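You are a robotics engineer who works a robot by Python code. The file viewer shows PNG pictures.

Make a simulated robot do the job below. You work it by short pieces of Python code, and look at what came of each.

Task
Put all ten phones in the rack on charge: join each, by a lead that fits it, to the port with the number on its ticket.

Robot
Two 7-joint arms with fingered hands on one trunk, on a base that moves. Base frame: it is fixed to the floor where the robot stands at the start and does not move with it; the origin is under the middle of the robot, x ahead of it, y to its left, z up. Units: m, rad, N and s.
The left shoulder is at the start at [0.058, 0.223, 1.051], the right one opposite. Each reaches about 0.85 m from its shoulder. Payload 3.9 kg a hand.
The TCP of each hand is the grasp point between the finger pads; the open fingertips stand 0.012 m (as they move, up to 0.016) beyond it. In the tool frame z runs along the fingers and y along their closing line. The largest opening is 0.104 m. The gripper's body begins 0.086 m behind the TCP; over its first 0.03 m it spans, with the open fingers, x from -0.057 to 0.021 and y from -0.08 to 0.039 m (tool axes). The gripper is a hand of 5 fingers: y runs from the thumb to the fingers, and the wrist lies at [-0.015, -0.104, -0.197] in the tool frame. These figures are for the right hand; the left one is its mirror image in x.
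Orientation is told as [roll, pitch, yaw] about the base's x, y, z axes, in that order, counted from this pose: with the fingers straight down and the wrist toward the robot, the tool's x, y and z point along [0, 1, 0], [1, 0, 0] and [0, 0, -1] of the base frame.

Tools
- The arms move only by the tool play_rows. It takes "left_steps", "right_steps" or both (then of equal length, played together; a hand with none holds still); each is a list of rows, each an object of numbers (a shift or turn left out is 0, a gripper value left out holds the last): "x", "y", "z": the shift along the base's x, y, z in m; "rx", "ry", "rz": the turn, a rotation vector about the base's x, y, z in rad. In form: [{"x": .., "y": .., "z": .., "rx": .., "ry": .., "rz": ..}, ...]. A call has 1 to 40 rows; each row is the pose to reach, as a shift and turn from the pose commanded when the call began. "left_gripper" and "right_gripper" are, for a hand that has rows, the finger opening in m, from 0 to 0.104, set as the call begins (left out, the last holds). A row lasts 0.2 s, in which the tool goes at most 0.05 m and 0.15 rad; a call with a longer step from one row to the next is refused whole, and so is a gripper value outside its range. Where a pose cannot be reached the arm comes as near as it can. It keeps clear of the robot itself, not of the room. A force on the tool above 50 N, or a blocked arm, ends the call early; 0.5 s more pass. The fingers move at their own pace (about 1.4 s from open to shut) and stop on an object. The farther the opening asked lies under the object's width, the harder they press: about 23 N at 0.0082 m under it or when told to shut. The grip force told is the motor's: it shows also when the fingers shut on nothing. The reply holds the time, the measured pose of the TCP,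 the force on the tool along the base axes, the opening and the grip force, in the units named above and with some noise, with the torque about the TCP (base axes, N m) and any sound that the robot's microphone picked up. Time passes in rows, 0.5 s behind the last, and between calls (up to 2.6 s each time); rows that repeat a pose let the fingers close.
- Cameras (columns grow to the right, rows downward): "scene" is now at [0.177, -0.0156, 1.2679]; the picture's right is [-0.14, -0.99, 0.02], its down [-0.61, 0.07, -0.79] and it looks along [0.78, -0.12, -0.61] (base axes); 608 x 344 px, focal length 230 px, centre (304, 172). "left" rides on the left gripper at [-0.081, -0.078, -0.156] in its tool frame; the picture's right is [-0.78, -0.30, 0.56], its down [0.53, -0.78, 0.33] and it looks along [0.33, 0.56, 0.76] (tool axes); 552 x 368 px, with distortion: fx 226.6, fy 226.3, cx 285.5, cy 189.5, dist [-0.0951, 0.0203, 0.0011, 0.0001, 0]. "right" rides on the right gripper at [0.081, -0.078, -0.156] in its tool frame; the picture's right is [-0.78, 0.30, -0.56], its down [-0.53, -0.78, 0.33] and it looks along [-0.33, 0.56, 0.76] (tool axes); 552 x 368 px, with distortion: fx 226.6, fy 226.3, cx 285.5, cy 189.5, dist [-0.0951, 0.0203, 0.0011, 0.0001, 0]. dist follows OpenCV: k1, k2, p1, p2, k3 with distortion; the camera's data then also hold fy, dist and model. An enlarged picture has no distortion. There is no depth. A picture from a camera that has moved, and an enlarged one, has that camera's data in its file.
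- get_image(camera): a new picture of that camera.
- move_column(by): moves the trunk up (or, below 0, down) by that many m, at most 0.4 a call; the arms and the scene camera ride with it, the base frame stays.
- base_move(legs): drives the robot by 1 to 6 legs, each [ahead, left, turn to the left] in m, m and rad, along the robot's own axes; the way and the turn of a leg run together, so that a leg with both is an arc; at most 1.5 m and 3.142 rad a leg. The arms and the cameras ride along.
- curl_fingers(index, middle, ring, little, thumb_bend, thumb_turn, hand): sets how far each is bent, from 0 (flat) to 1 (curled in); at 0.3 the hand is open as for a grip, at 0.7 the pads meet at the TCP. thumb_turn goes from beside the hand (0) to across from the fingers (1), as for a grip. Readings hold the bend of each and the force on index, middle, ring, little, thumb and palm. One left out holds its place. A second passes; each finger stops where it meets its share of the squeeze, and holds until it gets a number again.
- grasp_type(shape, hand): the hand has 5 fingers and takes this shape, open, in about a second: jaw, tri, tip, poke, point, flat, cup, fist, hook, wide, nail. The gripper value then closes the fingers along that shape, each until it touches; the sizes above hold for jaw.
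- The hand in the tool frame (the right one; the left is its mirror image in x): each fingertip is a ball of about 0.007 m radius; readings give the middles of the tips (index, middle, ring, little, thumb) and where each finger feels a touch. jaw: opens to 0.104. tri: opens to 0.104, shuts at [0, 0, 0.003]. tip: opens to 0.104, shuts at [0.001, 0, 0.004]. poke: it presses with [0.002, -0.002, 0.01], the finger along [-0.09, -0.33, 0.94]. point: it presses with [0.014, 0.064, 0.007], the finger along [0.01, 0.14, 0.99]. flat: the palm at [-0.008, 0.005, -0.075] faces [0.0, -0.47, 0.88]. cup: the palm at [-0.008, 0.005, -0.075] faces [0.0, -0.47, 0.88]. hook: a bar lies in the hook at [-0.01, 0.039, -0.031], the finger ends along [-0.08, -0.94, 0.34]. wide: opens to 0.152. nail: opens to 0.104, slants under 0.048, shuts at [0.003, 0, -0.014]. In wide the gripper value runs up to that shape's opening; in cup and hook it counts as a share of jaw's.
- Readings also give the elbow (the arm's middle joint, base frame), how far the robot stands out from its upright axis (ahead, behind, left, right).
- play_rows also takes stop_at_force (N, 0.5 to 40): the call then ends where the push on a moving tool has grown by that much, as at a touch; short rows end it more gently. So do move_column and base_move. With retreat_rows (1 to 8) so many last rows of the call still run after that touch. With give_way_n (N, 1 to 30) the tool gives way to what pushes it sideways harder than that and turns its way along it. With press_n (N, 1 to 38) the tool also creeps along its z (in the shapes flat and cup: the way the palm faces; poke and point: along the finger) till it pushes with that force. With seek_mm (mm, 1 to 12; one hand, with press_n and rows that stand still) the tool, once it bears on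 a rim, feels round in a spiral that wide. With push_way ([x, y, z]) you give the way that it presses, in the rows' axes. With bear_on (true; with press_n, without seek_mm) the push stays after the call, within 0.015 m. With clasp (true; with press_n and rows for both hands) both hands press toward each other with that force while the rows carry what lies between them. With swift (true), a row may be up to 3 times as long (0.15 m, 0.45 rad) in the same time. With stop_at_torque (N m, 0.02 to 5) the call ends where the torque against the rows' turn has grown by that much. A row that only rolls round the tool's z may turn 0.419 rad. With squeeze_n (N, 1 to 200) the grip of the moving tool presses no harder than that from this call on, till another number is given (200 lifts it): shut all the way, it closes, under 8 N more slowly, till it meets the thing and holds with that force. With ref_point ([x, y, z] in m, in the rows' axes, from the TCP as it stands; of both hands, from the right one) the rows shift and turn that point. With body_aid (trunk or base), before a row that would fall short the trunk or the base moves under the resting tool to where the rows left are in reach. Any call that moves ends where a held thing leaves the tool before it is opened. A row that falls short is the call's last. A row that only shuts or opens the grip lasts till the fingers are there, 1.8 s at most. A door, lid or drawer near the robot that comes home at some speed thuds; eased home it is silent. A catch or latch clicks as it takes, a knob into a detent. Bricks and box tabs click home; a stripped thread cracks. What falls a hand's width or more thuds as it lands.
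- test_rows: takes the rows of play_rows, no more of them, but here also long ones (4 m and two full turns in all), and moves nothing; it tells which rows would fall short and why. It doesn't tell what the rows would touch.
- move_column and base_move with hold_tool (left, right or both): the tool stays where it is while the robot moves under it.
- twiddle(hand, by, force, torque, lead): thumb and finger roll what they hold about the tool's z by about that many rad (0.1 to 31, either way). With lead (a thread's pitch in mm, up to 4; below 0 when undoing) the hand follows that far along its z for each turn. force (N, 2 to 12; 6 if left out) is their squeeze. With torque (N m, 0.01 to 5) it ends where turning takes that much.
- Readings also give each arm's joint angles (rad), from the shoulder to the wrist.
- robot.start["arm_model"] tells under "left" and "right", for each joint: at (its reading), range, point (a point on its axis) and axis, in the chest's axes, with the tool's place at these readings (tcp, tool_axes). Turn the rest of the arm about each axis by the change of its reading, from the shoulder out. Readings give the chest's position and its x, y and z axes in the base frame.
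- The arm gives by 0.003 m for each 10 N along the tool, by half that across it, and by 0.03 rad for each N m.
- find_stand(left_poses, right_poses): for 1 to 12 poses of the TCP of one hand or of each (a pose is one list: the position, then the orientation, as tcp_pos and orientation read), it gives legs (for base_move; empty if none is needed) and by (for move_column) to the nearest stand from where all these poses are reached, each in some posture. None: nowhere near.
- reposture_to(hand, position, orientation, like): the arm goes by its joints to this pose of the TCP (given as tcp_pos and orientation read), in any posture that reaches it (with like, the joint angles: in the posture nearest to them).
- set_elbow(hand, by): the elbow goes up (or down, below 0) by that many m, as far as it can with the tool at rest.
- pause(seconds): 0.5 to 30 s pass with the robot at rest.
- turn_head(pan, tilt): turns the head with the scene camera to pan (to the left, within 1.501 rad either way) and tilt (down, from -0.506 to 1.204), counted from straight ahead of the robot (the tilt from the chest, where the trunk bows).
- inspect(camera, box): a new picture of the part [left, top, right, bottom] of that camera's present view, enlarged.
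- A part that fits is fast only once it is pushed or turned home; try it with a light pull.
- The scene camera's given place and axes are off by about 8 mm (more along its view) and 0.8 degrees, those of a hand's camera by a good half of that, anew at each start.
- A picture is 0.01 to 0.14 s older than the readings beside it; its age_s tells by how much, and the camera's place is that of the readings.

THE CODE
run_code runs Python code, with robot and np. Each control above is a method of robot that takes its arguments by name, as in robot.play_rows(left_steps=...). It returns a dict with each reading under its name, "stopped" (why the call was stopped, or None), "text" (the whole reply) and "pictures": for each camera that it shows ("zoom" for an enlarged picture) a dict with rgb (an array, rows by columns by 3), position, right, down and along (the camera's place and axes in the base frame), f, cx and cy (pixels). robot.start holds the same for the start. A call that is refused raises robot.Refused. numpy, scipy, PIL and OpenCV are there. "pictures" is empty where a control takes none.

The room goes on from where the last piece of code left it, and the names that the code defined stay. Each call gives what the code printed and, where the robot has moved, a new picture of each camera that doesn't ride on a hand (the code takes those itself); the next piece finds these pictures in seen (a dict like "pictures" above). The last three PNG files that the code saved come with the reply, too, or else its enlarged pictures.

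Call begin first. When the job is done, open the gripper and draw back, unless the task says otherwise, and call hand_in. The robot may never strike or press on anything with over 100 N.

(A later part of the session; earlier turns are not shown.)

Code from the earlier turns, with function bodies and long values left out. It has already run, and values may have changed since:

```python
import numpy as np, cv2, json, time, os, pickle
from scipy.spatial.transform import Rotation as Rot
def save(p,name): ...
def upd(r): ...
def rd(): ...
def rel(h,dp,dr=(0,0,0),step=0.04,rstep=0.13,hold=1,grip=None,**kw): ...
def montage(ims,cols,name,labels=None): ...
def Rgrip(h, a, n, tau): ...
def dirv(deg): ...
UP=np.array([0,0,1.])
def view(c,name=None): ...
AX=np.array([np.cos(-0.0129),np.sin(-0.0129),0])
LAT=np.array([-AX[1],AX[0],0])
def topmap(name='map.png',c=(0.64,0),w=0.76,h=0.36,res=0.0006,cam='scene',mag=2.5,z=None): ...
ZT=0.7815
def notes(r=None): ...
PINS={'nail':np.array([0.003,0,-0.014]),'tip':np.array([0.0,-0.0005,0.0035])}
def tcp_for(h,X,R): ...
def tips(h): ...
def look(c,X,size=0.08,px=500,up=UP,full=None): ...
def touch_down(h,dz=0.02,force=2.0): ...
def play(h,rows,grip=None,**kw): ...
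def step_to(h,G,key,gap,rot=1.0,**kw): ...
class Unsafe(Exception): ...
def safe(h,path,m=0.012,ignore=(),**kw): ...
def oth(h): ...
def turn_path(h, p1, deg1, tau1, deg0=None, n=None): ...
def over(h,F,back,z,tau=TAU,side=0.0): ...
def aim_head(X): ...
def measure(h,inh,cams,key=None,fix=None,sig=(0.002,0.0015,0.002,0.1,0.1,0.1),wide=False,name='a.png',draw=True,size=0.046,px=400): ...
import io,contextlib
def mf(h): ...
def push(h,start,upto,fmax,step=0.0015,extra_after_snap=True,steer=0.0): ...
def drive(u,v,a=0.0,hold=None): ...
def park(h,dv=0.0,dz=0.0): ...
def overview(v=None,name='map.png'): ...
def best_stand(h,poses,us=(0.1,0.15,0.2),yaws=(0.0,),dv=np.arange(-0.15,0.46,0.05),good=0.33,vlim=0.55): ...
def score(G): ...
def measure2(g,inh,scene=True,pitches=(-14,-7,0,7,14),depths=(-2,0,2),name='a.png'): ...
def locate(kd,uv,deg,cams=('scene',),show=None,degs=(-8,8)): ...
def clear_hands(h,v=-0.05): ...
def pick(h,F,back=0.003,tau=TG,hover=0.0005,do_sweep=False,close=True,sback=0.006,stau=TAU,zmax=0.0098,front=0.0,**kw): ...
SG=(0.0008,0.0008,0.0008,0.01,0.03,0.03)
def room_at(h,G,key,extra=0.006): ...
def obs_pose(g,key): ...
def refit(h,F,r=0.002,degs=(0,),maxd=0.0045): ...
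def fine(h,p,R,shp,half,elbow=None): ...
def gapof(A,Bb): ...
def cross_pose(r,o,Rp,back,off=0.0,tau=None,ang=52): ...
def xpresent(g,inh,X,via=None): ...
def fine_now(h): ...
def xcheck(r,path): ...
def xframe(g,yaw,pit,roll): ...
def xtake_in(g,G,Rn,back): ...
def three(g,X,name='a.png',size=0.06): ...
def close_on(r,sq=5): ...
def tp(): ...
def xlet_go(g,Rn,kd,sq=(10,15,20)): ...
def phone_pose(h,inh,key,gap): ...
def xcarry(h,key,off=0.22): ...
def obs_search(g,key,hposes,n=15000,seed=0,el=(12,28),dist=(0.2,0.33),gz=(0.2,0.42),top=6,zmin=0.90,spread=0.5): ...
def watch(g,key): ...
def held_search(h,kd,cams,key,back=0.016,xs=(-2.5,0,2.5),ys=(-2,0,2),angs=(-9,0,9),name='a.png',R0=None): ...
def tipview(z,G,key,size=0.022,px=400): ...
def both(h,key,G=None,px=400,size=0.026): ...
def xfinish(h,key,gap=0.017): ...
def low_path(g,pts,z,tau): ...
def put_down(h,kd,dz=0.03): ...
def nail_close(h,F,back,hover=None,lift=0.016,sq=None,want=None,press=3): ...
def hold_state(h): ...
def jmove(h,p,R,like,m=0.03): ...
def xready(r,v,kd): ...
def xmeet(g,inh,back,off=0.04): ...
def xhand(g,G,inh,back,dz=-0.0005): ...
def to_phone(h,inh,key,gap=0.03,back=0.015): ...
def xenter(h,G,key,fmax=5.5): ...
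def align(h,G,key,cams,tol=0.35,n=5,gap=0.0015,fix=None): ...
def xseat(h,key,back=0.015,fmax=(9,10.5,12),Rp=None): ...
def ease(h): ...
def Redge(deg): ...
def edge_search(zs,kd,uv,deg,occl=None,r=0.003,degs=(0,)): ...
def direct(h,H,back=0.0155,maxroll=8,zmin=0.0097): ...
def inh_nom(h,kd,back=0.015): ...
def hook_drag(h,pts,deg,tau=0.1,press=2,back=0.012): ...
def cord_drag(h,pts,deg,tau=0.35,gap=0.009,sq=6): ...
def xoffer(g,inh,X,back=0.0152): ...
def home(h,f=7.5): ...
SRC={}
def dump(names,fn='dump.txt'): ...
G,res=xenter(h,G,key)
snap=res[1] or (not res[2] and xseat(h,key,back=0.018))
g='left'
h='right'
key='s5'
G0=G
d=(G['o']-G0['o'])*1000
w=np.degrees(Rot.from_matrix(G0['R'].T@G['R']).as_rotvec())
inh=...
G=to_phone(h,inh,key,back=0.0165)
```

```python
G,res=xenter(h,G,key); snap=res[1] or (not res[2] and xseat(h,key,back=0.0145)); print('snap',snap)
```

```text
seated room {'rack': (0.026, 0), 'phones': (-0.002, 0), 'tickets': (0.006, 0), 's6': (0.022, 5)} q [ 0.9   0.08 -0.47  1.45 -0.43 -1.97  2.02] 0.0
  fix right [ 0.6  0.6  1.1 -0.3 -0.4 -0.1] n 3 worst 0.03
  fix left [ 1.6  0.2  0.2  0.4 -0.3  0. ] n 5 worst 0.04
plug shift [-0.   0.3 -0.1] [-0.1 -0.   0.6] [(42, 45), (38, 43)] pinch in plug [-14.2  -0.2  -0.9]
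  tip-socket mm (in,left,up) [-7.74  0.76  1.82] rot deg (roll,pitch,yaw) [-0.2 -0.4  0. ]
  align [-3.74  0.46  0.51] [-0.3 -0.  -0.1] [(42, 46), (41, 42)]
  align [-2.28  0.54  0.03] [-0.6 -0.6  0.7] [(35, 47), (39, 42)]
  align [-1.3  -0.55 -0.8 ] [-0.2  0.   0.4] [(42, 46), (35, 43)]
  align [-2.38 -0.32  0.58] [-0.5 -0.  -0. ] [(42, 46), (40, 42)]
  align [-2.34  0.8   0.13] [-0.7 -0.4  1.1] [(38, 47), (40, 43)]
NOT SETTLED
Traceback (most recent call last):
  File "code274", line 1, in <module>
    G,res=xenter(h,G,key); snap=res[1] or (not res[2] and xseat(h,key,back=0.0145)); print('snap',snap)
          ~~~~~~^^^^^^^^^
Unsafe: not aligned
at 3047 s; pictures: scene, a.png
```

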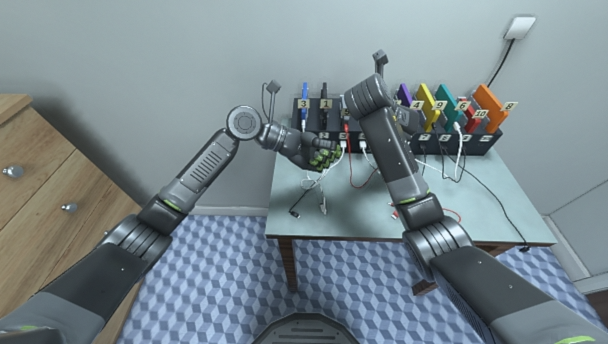

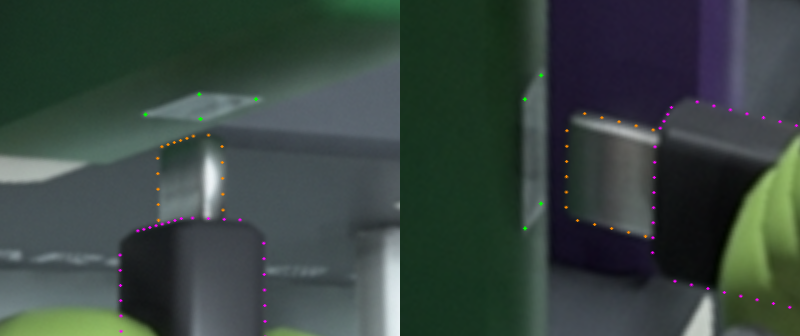

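```python
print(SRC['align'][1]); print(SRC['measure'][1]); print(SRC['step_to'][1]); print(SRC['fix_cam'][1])
for i in range(4):
    G=measure(h,G['inh'],[h,g],key,sig=SG,name=None)
save(np.hstack([tipview(z,G,key,0.026) for z in G['zs']]),'a.png')
```

```text
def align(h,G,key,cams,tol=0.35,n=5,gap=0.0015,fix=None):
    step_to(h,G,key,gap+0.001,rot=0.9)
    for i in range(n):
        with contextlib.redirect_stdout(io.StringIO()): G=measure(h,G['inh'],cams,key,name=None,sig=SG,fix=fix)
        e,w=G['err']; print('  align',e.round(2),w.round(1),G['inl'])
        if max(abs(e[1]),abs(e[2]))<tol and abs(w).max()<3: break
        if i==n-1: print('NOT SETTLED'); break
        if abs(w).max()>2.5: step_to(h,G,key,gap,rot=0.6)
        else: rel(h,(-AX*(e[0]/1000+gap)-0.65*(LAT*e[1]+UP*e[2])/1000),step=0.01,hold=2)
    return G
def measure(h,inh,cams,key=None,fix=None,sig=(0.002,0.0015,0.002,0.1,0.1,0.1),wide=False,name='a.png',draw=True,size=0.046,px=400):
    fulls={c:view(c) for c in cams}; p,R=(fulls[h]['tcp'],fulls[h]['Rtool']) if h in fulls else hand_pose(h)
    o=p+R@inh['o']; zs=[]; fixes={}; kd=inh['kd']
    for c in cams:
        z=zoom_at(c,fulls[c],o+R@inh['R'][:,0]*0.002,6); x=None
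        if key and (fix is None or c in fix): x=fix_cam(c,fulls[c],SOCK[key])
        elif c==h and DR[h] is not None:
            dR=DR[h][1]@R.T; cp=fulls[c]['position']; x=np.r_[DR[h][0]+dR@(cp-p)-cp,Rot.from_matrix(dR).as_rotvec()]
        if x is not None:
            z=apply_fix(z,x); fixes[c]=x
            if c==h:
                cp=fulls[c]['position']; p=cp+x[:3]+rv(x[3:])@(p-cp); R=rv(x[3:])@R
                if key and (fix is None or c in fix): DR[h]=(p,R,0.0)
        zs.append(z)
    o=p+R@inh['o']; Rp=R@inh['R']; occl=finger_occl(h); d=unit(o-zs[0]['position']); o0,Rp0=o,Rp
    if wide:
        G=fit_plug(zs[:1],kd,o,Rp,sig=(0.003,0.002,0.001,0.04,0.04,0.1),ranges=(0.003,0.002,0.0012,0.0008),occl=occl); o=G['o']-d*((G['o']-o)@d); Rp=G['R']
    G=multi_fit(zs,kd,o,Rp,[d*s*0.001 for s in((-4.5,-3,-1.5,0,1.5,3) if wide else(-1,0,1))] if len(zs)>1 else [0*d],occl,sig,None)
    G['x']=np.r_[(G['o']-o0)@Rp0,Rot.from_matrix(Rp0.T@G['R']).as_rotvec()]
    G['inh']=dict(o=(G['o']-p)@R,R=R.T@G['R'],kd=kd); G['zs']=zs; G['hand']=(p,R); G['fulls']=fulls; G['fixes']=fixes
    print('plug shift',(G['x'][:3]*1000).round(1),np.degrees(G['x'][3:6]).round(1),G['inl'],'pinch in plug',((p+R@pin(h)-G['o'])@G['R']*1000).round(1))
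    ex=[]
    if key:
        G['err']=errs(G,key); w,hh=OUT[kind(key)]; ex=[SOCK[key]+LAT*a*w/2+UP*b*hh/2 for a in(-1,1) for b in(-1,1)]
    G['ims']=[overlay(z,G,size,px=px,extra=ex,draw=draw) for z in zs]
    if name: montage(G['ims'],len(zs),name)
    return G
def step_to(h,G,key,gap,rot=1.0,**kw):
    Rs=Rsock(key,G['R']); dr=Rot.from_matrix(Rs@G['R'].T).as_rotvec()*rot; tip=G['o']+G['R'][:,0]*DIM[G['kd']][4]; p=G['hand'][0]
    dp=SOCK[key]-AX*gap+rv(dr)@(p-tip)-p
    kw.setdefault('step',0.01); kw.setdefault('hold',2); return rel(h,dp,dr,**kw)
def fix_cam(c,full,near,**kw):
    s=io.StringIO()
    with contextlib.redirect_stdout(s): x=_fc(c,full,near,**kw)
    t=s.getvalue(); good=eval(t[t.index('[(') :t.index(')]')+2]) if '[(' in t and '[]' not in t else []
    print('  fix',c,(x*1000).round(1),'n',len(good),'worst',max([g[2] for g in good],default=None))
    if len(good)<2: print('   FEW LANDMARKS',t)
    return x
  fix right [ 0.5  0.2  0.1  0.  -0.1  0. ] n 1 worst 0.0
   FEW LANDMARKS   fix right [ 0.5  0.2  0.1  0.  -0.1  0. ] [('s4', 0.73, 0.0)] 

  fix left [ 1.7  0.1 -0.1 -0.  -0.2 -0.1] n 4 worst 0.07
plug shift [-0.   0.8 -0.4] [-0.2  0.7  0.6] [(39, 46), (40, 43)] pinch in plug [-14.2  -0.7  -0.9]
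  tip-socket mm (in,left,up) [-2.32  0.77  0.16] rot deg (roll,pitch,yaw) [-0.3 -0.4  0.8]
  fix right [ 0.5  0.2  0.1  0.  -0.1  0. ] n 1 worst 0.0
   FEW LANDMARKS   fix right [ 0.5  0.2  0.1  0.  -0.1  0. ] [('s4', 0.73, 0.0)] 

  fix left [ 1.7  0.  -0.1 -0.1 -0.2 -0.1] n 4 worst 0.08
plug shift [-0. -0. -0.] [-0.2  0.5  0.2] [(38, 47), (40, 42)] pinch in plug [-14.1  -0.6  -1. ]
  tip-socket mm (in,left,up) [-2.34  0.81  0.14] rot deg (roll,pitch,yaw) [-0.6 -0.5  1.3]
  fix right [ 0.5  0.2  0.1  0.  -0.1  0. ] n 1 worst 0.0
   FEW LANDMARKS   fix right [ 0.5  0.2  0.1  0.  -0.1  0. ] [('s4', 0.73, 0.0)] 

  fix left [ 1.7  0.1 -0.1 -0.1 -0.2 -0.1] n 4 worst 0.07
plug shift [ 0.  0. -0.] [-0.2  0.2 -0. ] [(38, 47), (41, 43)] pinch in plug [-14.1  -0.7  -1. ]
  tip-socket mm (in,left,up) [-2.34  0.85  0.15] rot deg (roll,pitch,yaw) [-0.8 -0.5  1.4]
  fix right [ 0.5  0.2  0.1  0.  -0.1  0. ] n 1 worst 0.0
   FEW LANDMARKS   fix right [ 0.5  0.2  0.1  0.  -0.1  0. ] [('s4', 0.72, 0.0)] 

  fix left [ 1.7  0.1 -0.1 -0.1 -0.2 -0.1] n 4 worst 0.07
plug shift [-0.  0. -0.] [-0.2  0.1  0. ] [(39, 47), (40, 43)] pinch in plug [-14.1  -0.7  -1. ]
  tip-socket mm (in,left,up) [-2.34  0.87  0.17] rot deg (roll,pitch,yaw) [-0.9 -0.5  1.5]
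at 3047 s; pictures: a.png
```

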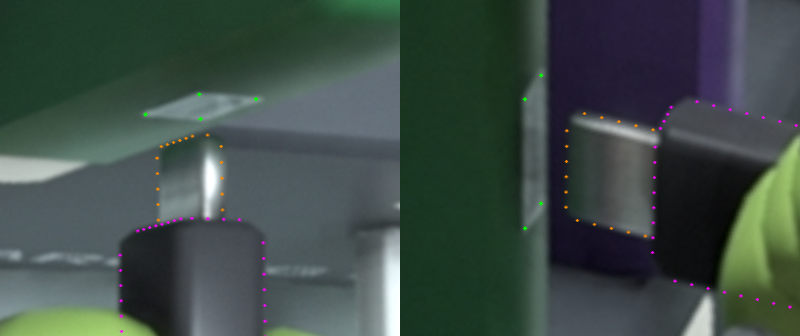

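```python
def nudge(h,G,key,n=8,tol=0.3,gap=0.0015,gain=0.55):
    g=oth(h)
    for i in range(n):
        e,w=G['err']
        if max(abs(e[1]),abs(e[2]))<tol and abs(e[0]/1000+gap)<0.0012: break
        rel(h,(-0.5*AX*(e[0]/1000+gap)-gain*(LAT*e[1]+UP*e[2])/1000),step=0.01,hold=3)
        with contextlib.redirect_stdout(io.StringIO()): G=measure(h,G['inh'],[h,g],key,name=None,sig=SG)
        print('  nudge',G['err'][0].round(2),G['err'][1].round(1),G['inl'],mf(h).round(1))
    return G
G=nudge(h,G,key); e,w=G['err']; ims=[tipview(z,G,key,0.026) for z in G['zs']]
if max(abs(e[1]),abs(e[2]))<0.35:
    res=push(h,e[0]/1000,0.012,5.5,step=0.001); ims+=both(h,key)
montage(ims,4,'a.png')
```

```text
nudge [-1.28  0.08 -0.19] [-0.9  0.2  0.6] [(42, 46), (35, 42)] [-0.3  0.2 -0.1]
push  -0.3:[-0.8, 0.4, 0.4]  0.7:[-1.1, -0.2, -0.1]  1.7:[-2.0, -0.3, -0.3]  2.7:[-2.8, -0.3, 0.1]  3.7:[-4.0, 0.3, 0.2]  4.7:[-5.9, 0.8, 0.3]
at 3055 s; pictures: scene, a.png
```

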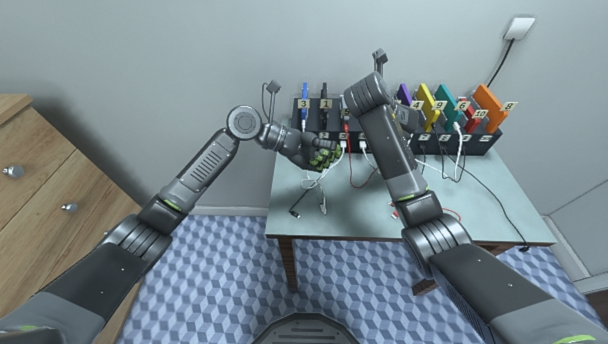

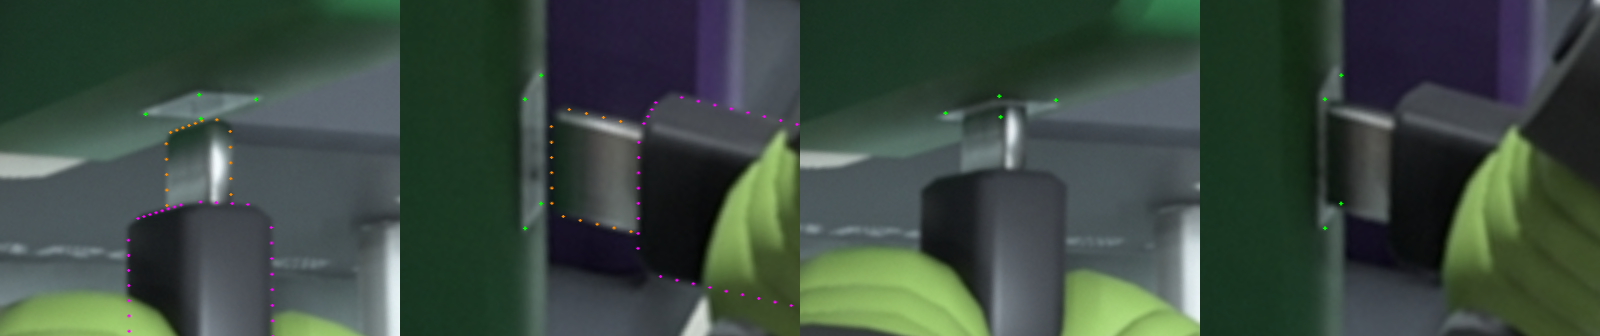

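```python
snap=xseat(h,key,back=0.0145); print('snap',snap)
```

```text
fix right [0. 0. 0. 0. 0. 0.] n 0 worst None
   FEW LANDMARKS   fix right [0. 0. 0. 0. 0. 0.] [] 

  fix left [ 1.5  0.2  0.  -0.3 -0.3  0.5] n 3 worst 0.05
  tip-socket mm (in,left,up) [1.08 0.49 0.08] rot deg (roll,pitch,yaw) [-0.4 -0.9  0.3]
  fit [(32, 35), (14, 30)]
push  1.0:[-6.5, -0.4, 0.1]  2.0:[-7.0, 0.2, 0.3]  3.0:[-8.3, 0.0, 0.4]  4.0:[-6.6, -0.1, 0.3] heard: snap
snap True
at 3059 s; pictures: scene, b.png
```

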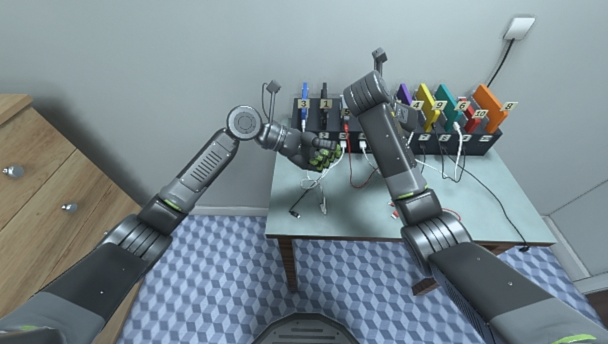

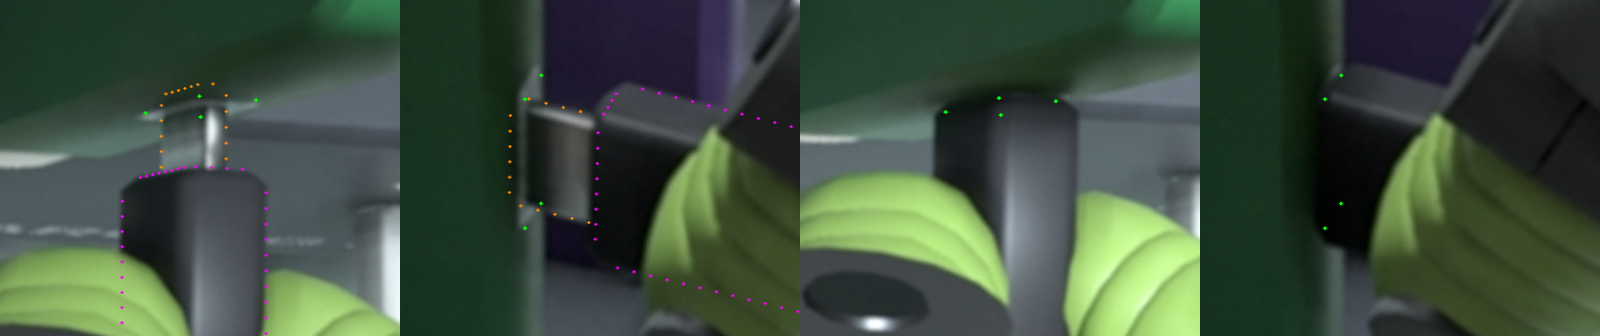

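```python
home(h); ease(h); xfinish(h,key); clear_hands(h,v=0.2); overview()
```

```text
home [-6.4, -8.0]
eased [-8.  -0.2  0.5]
pushed 10.1 pull [-2.8 -0.8 -0.6  1.   1.4 -0.3 -1.4 -1.4 -2.5] 
[-0.1 -0.2 -0.7] 
base [0.1461 0.2035 0.0015]
at 3089 s; pictures: scene, a.png, map.png
```

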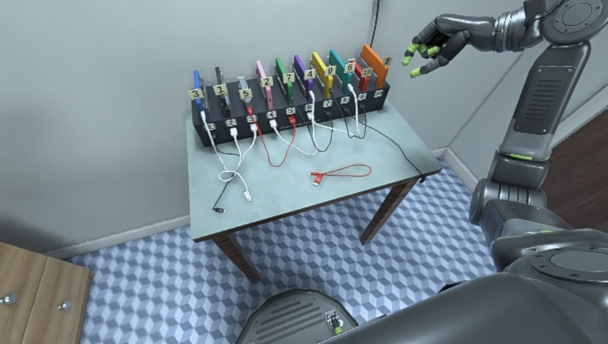

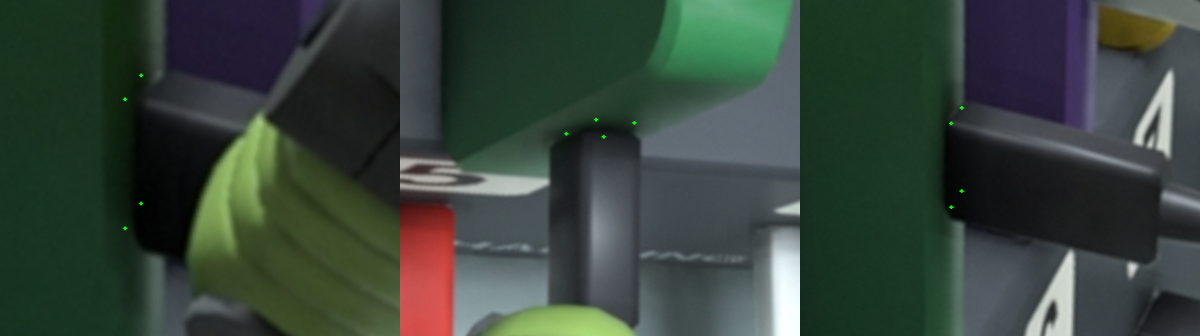

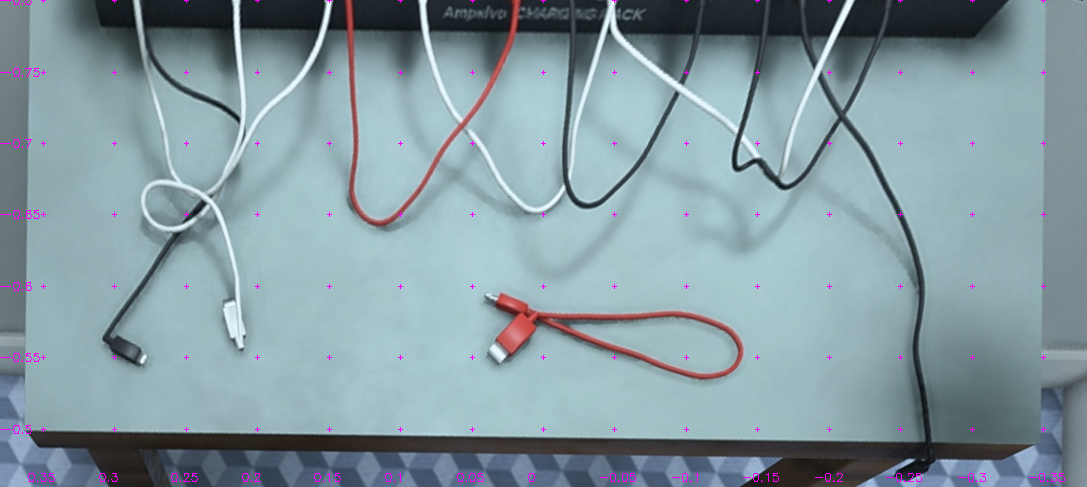

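```python
aim_head([0.64,0.24,0.79]); full=view('scene')
ims=[look('scene',[0.68,0.24,0.80],0.16,px=700,up=dirv(0),full=full)[0],look('scene',[0.575,0.22,0.79],0.07,px=700,up=dirv(0),full=full)[0]]
drive(0.15,0.38); aim_head([0.64,0.24,0.79]); full=view('scene')
ims+=[look('scene',[0.68,0.24,0.80],0.16,px=700,up=dirv(0),full=full)[0],look('scene',[0.575,0.22,0.79],0.07,px=700,up=dirv(0),full=full)[0]]
montage(ims,2,'a.png')
```

```text
base [0.1511 0.3786 0.0015]
at 3093 s; pictures: scene, a.png
```

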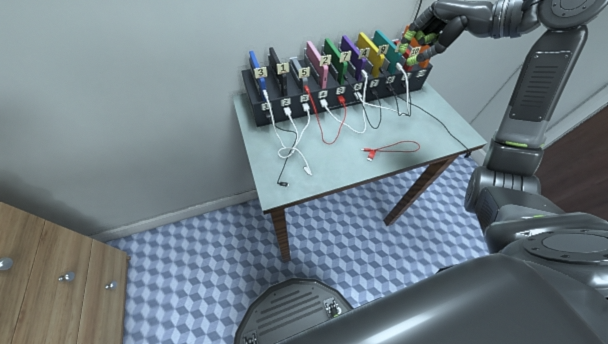

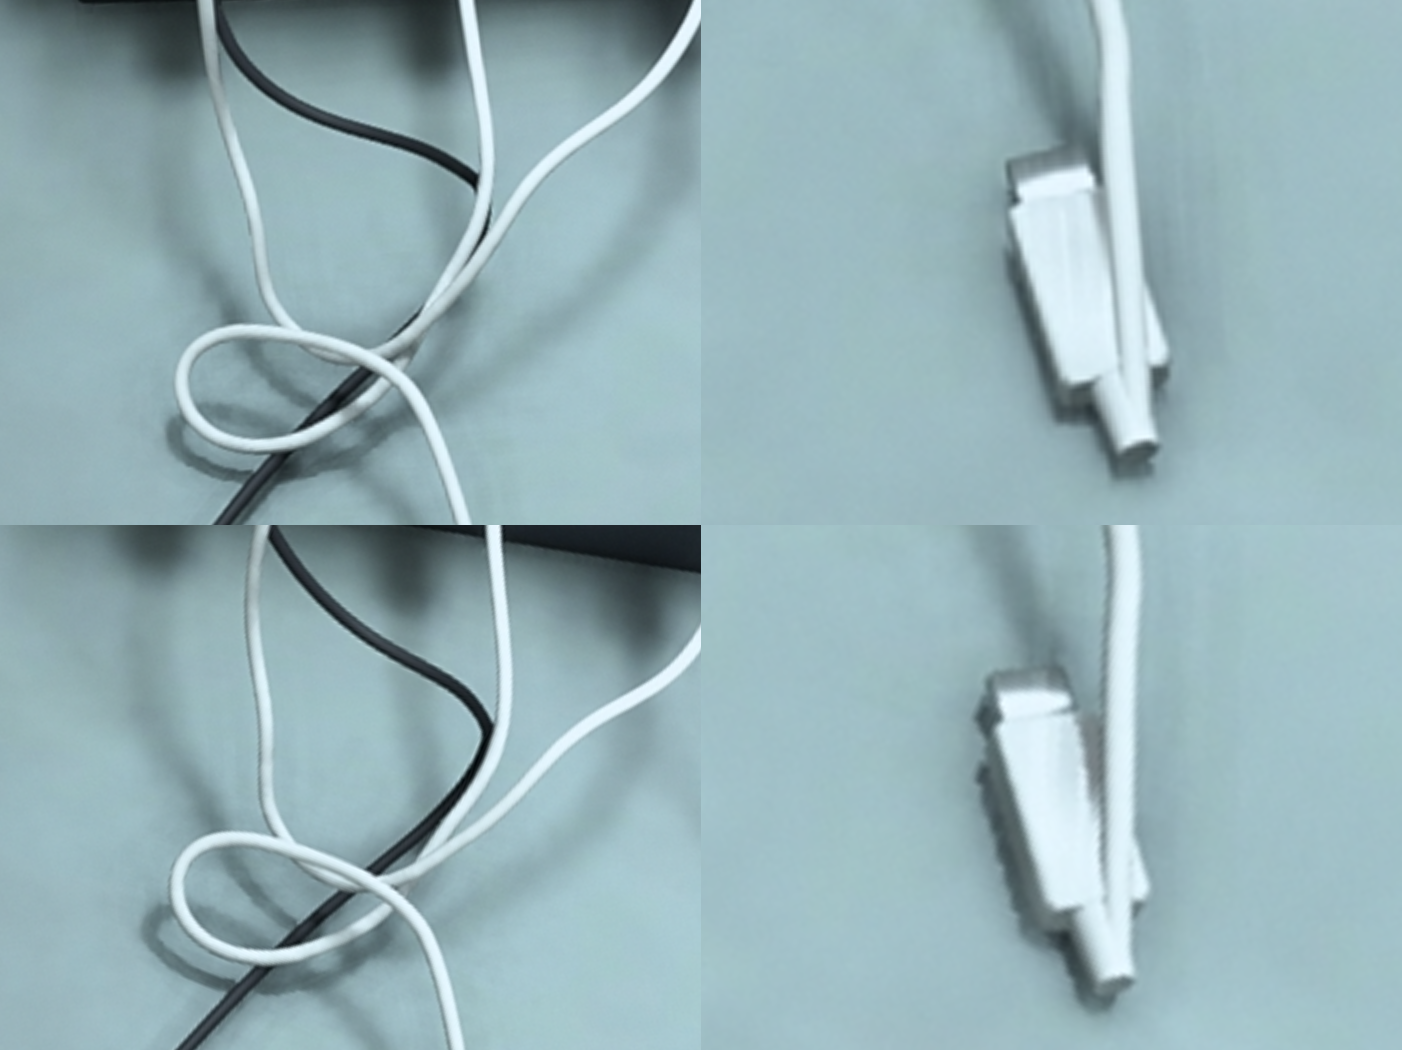

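```python
drive(0.15,0.12); aim_head([0.58,0.22,0.79]); F=locate('C',(0.585,0.22),15,show='a.png')
g='right'; h='left'; key='s4'
upd(robot.grasp_type(shape='poke',hand=g)); print(np.array(rd()[g+'_fingertips']).round(4), rd()[g+'_finger_gap'])
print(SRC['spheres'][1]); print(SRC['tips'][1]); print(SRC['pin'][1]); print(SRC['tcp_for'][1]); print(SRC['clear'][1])
topmap('b.png',c=(0.6,0.24),w=0.16,h=0.14,res=0.0002)
```

```text
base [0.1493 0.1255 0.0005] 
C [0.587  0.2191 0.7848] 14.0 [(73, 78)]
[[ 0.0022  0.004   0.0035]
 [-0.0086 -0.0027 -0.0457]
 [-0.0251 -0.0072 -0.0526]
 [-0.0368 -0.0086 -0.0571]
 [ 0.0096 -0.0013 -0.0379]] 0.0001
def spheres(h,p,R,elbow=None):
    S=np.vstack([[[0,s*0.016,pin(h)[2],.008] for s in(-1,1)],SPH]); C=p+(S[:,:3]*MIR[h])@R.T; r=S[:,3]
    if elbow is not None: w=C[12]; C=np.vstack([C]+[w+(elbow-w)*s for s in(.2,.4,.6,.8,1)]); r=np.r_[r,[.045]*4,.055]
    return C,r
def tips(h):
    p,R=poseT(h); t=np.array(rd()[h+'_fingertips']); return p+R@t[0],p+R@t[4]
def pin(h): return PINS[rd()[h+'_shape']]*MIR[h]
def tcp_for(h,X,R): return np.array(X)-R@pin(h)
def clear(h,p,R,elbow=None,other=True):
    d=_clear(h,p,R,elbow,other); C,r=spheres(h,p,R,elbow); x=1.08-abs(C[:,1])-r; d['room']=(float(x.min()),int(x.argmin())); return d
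at 3099 s; pictures: scene, a.png, b.png
```

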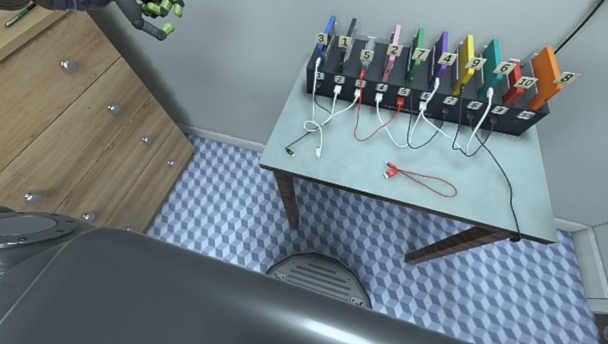

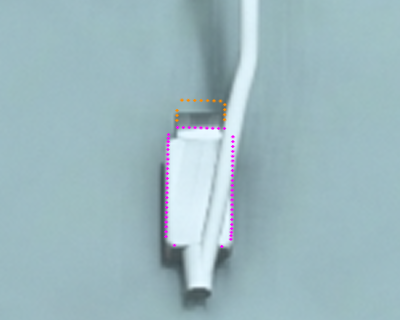

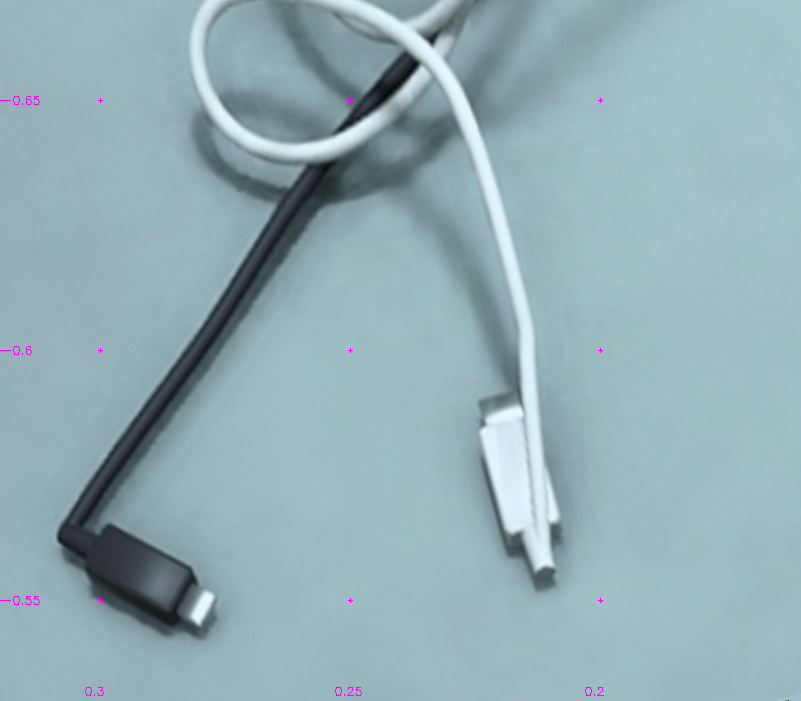

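```python
PINS['poke']=np.array([0.0022,0.004,0.0035])
def poke_down(h,uv,deg,tau=0.0,lift=0.0015,z0=0.024):
    if rd()[h+'_shape']!='poke': upd(robot.grasp_type(shape='poke',hand=h))
    R=Rgrip(h,dirv(deg),UP,tau); p=tcp_for(h,np.r_[uv,ZT+z0],R)
    safe(h,turn_path(h,p+UP*0.07,deg,tau)+[(p,R)],hold=2,m=0.004); touch_down(h,z0-0.003,1.5); z=tips(h)[0][2]-ZT
    print('down at',tips(h)[0].round(4),'z %.1f'%(z*1000),notes()); rel(h,UP*lift,hold=2); return z
def poke_to(h,pts,fmax=2.5,step=0.005):
    for q in pts:
        d=np.r_[np.array(q)-tips(h)[0][:2],0]; n=int(np.ceil(np.linalg.norm(d)/0.02))
        for i in range(n):
            r=rel(h,d/n,step=step,hold=2); f=mf(h)
            if r['stopped'] or np.linalg.norm(f)>fmax: print('STOP',f.round(1),tips(h)[0].round(4),notes()); return False
        print(tips(h)[0].round(4),'z %.1f'%((tips(h)[0][2]-ZT)*1000),f.round(1),notes())
    return True
z=poke_down(g,(0.605,0.232),60)
ims=[look(g,[0.58,0.215,ZT+0.004],0.1,px=500,up=dirv(0))[0]]
if z<0.0105:
    poke_to(g,[(0.604,0.215),(0.602,0.200)]); ims.append(look(g,[0.58,0.215,ZT+0.004],0.1,px=500,up=dirv(0))[0]); ims.append(look('scene',[0.58,0.215,ZT+0.004],0.1,px=500,up=dirv(0))[0])
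montage(ims,3,'a.png')
```

```text
down at [0.6025 0.2336 0.7884] z 6.9 stopped in row 11 (right hand): the force on the tool changed by as much as was asked; the commanded pose now lies on the row's line, as far along as the tool got
[0.6038 0.2147 0.7885] z 7.0 [ 0.4 -0.2 -0.1] 
[0.6032 0.1998 0.7894] z 7.9 [-0.4  0.1 -0. ]
at 3109 s; pictures: scene, a.png
```

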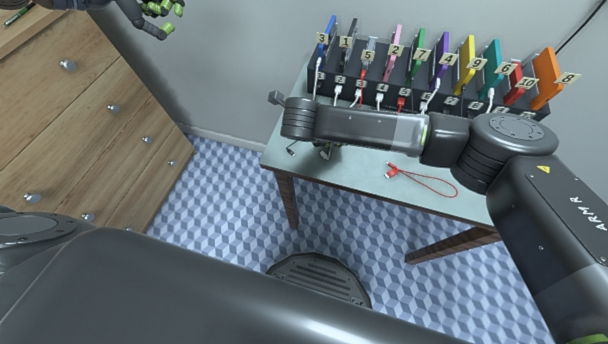

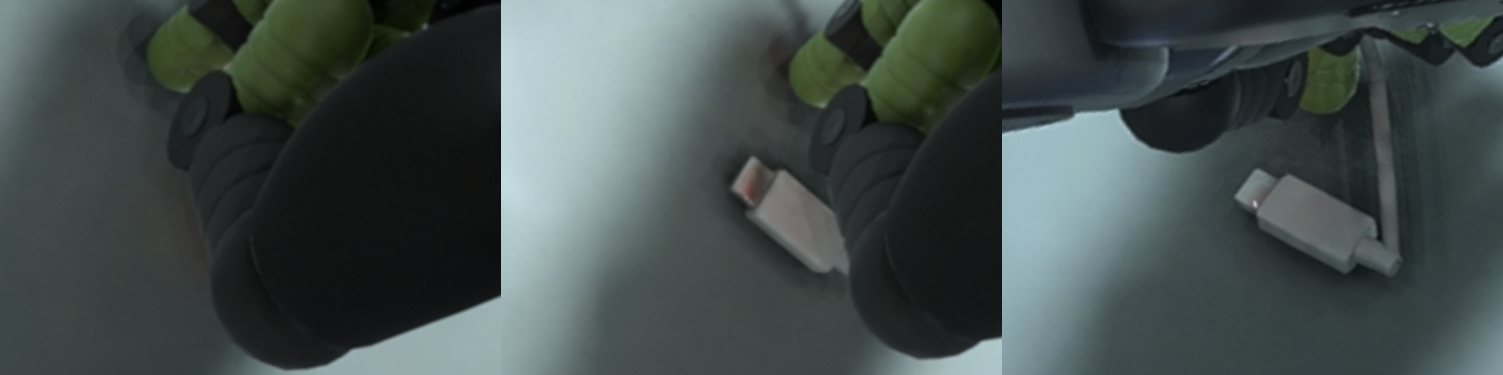

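```python
poke_to(g,[(0.590,0.200),(0.581,0.213),(0.573,0.232)]); ims=[look('scene',[0.57,0.225,ZT+0.004],0.1,px=500,up=dirv(0))[0]]
rel(g,[0.005,-0.001,0.002],step=0.005,hold=0); rel(g,UP*0.08,step=0.02,hold=0); park(g,0.15,0.04)
ims.append(look('scene',[0.57,0.225,ZT+0.004],0.1,px=500,up=dirv(0))[0]); montage(ims,2,'a.png'); topmap('b.png',c=(0.6,0.24),w=0.16,h=0.14,res=0.0002)
```

```text
[0.5888 0.2004 0.7892] z 7.7 [-0.1 -0.1 -0.3] 
[0.5795 0.2129 0.7894] z 7.9 [-0.4  0.1 -0.2] 
[0.5742 0.2328 0.7892] z 7.7 [ 0.1  0.1 -0.2]
at 3119 s; pictures: scene, a.png, b.png
```

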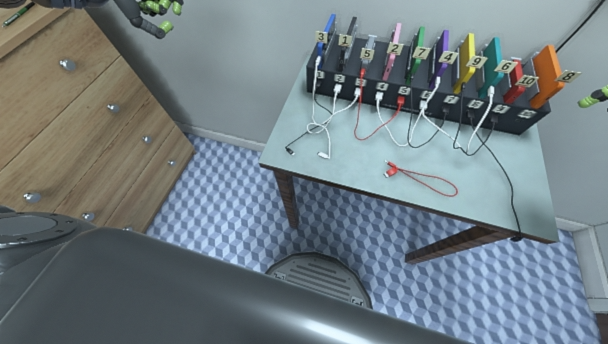

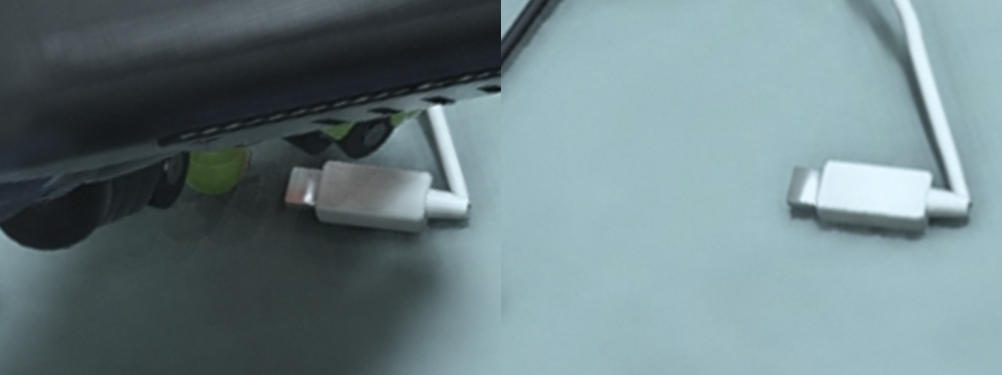

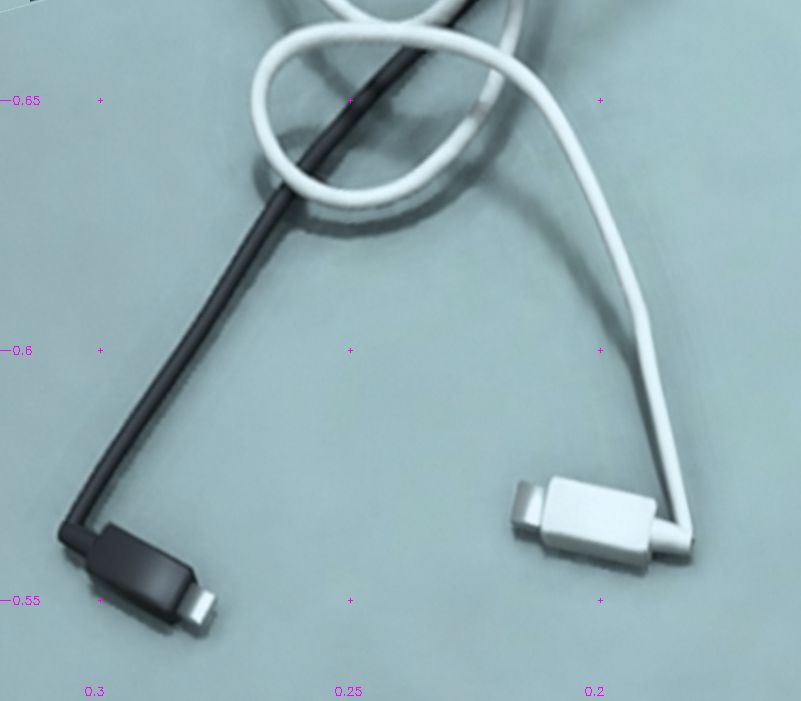

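```python
F=locate('C',(0.568,0.211),82,show='b.png')
print(best_stand(g,[over(g,F,0.004,0.05,0.03),over(g,F,0.004,0.007,0.03)],vlim=0.4))
F,inh=pick(g,F,back=0.004,tau=np.radians(2),hover=None)
G=xoffer(g,inh,[0.645,0.122,0.935]); print(mf(g).round(1))
```

```text
C [0.5687 0.2107 0.7847] 77.0 [(77, 89)]
(array([0.149, 0.125, 0.001]), 0.39)
refit 77.2 [(78, 84)] moved [-0.1  0.8 -0. ] 
line up [-0.2  1.2  0. ] [(64, 71)] 76.9
nails down, tips z 3.4 5.1 [[0.006, 0.0116, -0.0056], None, None, None, None]
closed 0.009 [5.9, 3.7] [[2.8, 7.5, -10.0], [2.6, -6.6, -13.8]] [0.4 0.3 2.1]
lifted 7 0.0074 [5.2, 5.1] [[0.9, 5.5, -11.2], [1.5, -6.3, -12.5]] [[4.0, 10.1, -13.6], [2.9, -11.3, -16.1]] 
right gap 0.0072 [5.0, 5.0] [[2.0, 4.8, -11.7], [1.7, -6.6, -10.5]] [[4.0, 10.1, -13.6], [3.6, -12.7, -15.0]]
hands [(0.0602, 14, 10), (0.0239, 14, 9)] [0.358, 0.974, -0.438, 2.218, 1.042, -0.677, 2.845]
  fix right [ 1.4 -0.6  0.6 -0.1  0.1 -0.8] n 5 worst 0.05
  fix left [-0.8 -0.3  0.8  1.   0.4  0.1] n 5 worst 0.08
plug shift [-0.3  0.6  0.4] [ 2.3  4.1 -1.7] [(38, 50), (26, 27), (15, 18)] giver pinch [-4.1 -0.5  5.6]
right gap 0.0073 [5.4, 5.3] [[2.0, 5.6, -10.0], [2.4, -6.5, -11.1]] [[4.0, 10.1, -13.6], [2.3, -11.5, -14.9]]
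[ 0.2  0.  -0. ]
at 3154 s; pictures: scene, b.png, p.png, a.png
```

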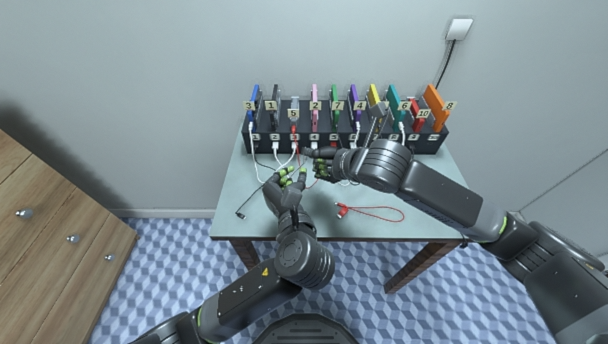

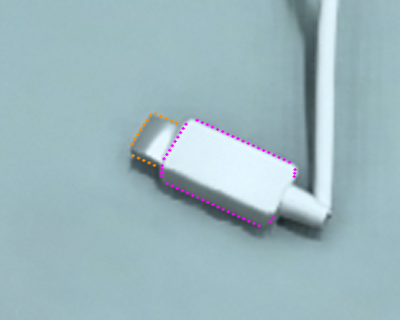

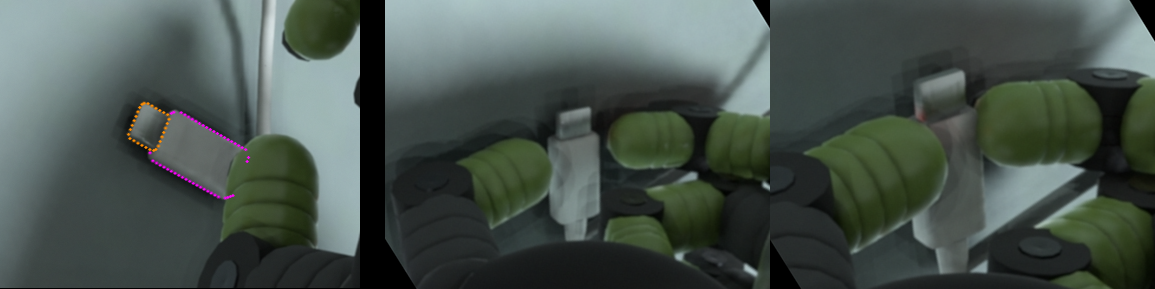

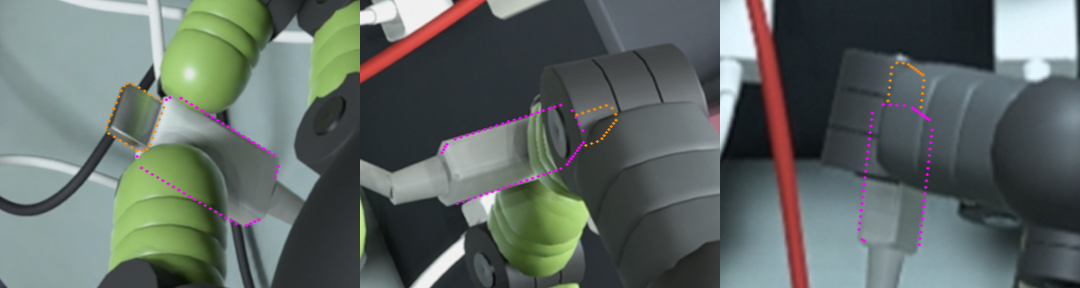

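```python
xhand(g,G,inh,0.0152); inh=inh_nom(h,'C',0.0165)
G=to_phone(h,inh,key,back=0.0165); print(G['err'])
```

```text
hands [(0.0127, 10, 9), (0.0022, 9, 9)]
in place [ 0.1  0.7 -0.3] [5.6, 5.8] [None, None, None, None, [0.0002, -0.0239, -0.0025]] 
receiver closed 0.0 [4.2, 4.6] [-0.4 -0.2 -0.1] contact-centre [[0.4, -5.9, -0.4], [-1.1, 5.2, 0.1]] giver [5.9, 6.0] 
held 0.0 [9.5, 9.5] contact-centre [[1.1, -3.2, -1.2], [-2.4, 5.2, -0.6]] [[-3.2, 5.9, 4.8], [1.1, -8.6, 3.4]] 
base [0.1509 0.0031 0.0055] 
base [ 0.1449 -0.132  -0.0055] 
[0.703, 0.215, -0.536, 1.801, -0.438, -1.923, 2.012] [ 0.4 -0.3 -0.4]
left gap 0.0 [9.7, 9.6] [[-2.7, 3.0, 3.7], [-2.5, -3.4, 4.0]] [[-0.6, 5.9, 4.5], [-1.8, -8.8, 3.2]]
search [(42, 47), (48, 51)] pinch in plug [-13.9   0.4  -0.1]
  tip-socket mm (in,left,up) [-30.61  -0.78   0.11] rot deg (roll,pitch,yaw) [ 0.3 -2.  -1.9]
(array([-30.6103,  -0.7766,   0.1109]), array([ 0.2588, -1.9649, -1.8647]))
at 3187 s; pictures: scene, b.png, a.png
```

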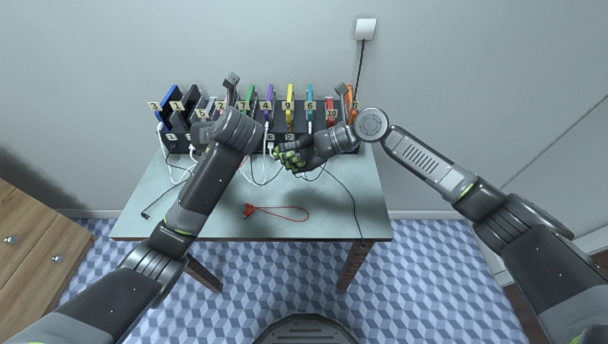

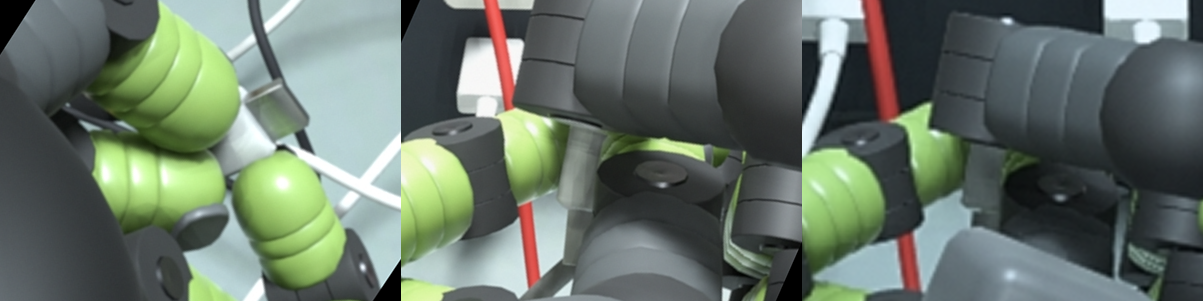

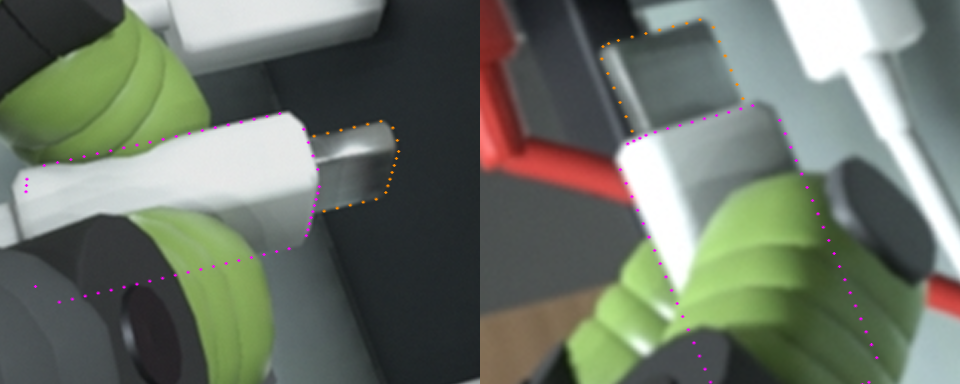

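```python
play(h,[{}]*4,grip=0.0,squeeze_n=16); hold_state(h)
G=measure(h,G['inh'],[h,g],key,sig=SG,name=None)
def xenter(h,G,key,fmax=5.5):
    g=oth(h); d=room_at(h,G,key)
    if min([v[0] for k,v in d.items() if k!='phones']+[1])<0.003: raise Unsafe('no room')
    step_to(h,G,key,0.008,rot=1.0); G=measure(h,G['inh'],[h,g],key,sig=SG,name=None)
    G=align(h,G,key,[h,g],tol=0.22,gap=0.002,n=3); G=nudge(h,G,key,tol=0.28); ims=[tipview(z,G,key,0.026) for z in G['zs']]; e,w=G['err']; globals()['GL']=G
    if max(abs(e[1]),abs(e[2]))>0.4 or score(G)<0.35*sum(n for i,n in G['inl']): montage(ims,2,'a.png'); raise Unsafe('not aligned')
    res=push(h,e[0]/1000,0.012,fmax,step=0.001)
    montage(ims+both(h,key),4,'a.png'); return G,res
G,res=xenter(h,G,key); hold_state(h); snap=res[1] or (not res[2] and xseat(h,key,back=0.014)); print('snap',snap); hold_state(h)
```

```text
left gap 0.0 [8.7, 8.7] [[-1.3, 2.2, 4.1], [-0.1, -4.0, 3.5]] [[-0.6, 5.9, 4.5], [-0.2, -8.9, 2.6]]
  fix left [ 0.8 -1.3  0.3  0.3  0.  -0.4] n 5 worst 0.05
  fix right [ 0.9 -1.8 -0.7  1.8  0.4 -1.1] n 4 worst 0.13
plug shift [-0.5 -0.4  0.8] [ 0.3 -2.6 -0.4] [(39, 45), (51, 52)] pinch in plug [-13.4   0.6  -0.3]
  tip-socket mm (in,left,up) [-31.1   -3.     0.43] rot deg (roll,pitch,yaw) [ 0.6 -1.6 -4.4]
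seated room {'rack': (0.026, 0), 'phones': (-0.002, 0), 'tickets': (0.006, 0), 's5': (0.008, 2)} q [ 0.83  0.14 -0.52  1.55 -0.45 -1.88  2.06] 0.0
  fix left [ 0.1 -1.2  0.1  1.   1.1 -0.7] n 5 worst 0.08
  fix right [ 0.5 -1.6 -0.2  0.8  0.3 -0. ] n 4 worst 0.1
plug shift [-0.   0.1  0.1] [ 0.5 -0.5 -0.1] [(46, 50), (45, 51)] pinch in plug [-13.4   0.5  -0.2]
  tip-socket mm (in,left,up) [-8.39 -1.13  0.22] rot deg (roll,pitch,yaw) [ 0.6 -0.1 -0.6]
  align [-3.35  0.36  1.16] [ 0.5 -1.9 -1.9] [(45, 49), (39, 51)]
  align [-2.05  0.22 -0.29] [ 0.5 -1.1 -0.3] [(40, 50), (46, 51)]
  align [-1.07  0.24  0.37] [ 0.2 -0.5  0.3] [(41, 49), (43, 51)]
NOT SETTLED
  nudge [-1.18  0.08 -0.88] [ 0.3 -0.3  0.2] [(41, 50), (43, 51)] [-0.1  0.3  0.2]
  nudge [-1.19 -0.19 -0.05] [ 0.3 -0.3  0.3] [(39, 50), (43, 50)] [-0.1  0.1  0.3]
push  -0.2:[0.3, -0.1, 0.1]  0.8:[-0.9, 0.0, -0.2]  1.8:[-1.3, 0.4, -0.0]  2.8:[-1.8, 0.2, 0.0]  3.8:[-2.9, 1.1, -0.3]  4.8:[-4.6, -0.1, 0.1]  5.8:[-4.9, 0.4, 0.1]  6.8:[-6.0, 0.4, 0.3]
left gap 0.0 [16.4, 16.8] [[-1.2, 3.7, 4.3], [0.3, -3.9, 2.7]] [[-0.8, 6.4, 5.0], [1.2, -8.0, 2.6]]
  fix left [ 0.  -0.7 -0.1  0.3  0.8 -1. ] n 3 worst 0.08
  fix right [ 0.2 -1.8  0.2  0.2 -0.1 -0.3] n 2 worst 0.02
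  tip-socket mm (in,left,up) [ 3.24 -0.41  0.18] rot deg (roll,pitch,yaw) [ 1.5 -2.8 -4.2]
  fit [(27, 30), (30, 31)]
push  1.0:[-7.5, -0.1, 0.2]  2.0:[-8.3, 0.4, 0.0]  3.0:[-6.4, -0.0, 0.4] heard: snap
snap True
left gap 0.0 [16.3, 16.9] [[-1.0, 2.9, 3.9], [-0.8, -3.9, 4.1]] [[-0.8, 6.4, 5.0], [-0.7, -8.1, 3.5]]
at 3207 s; pictures: scene, a.png, b.png
```

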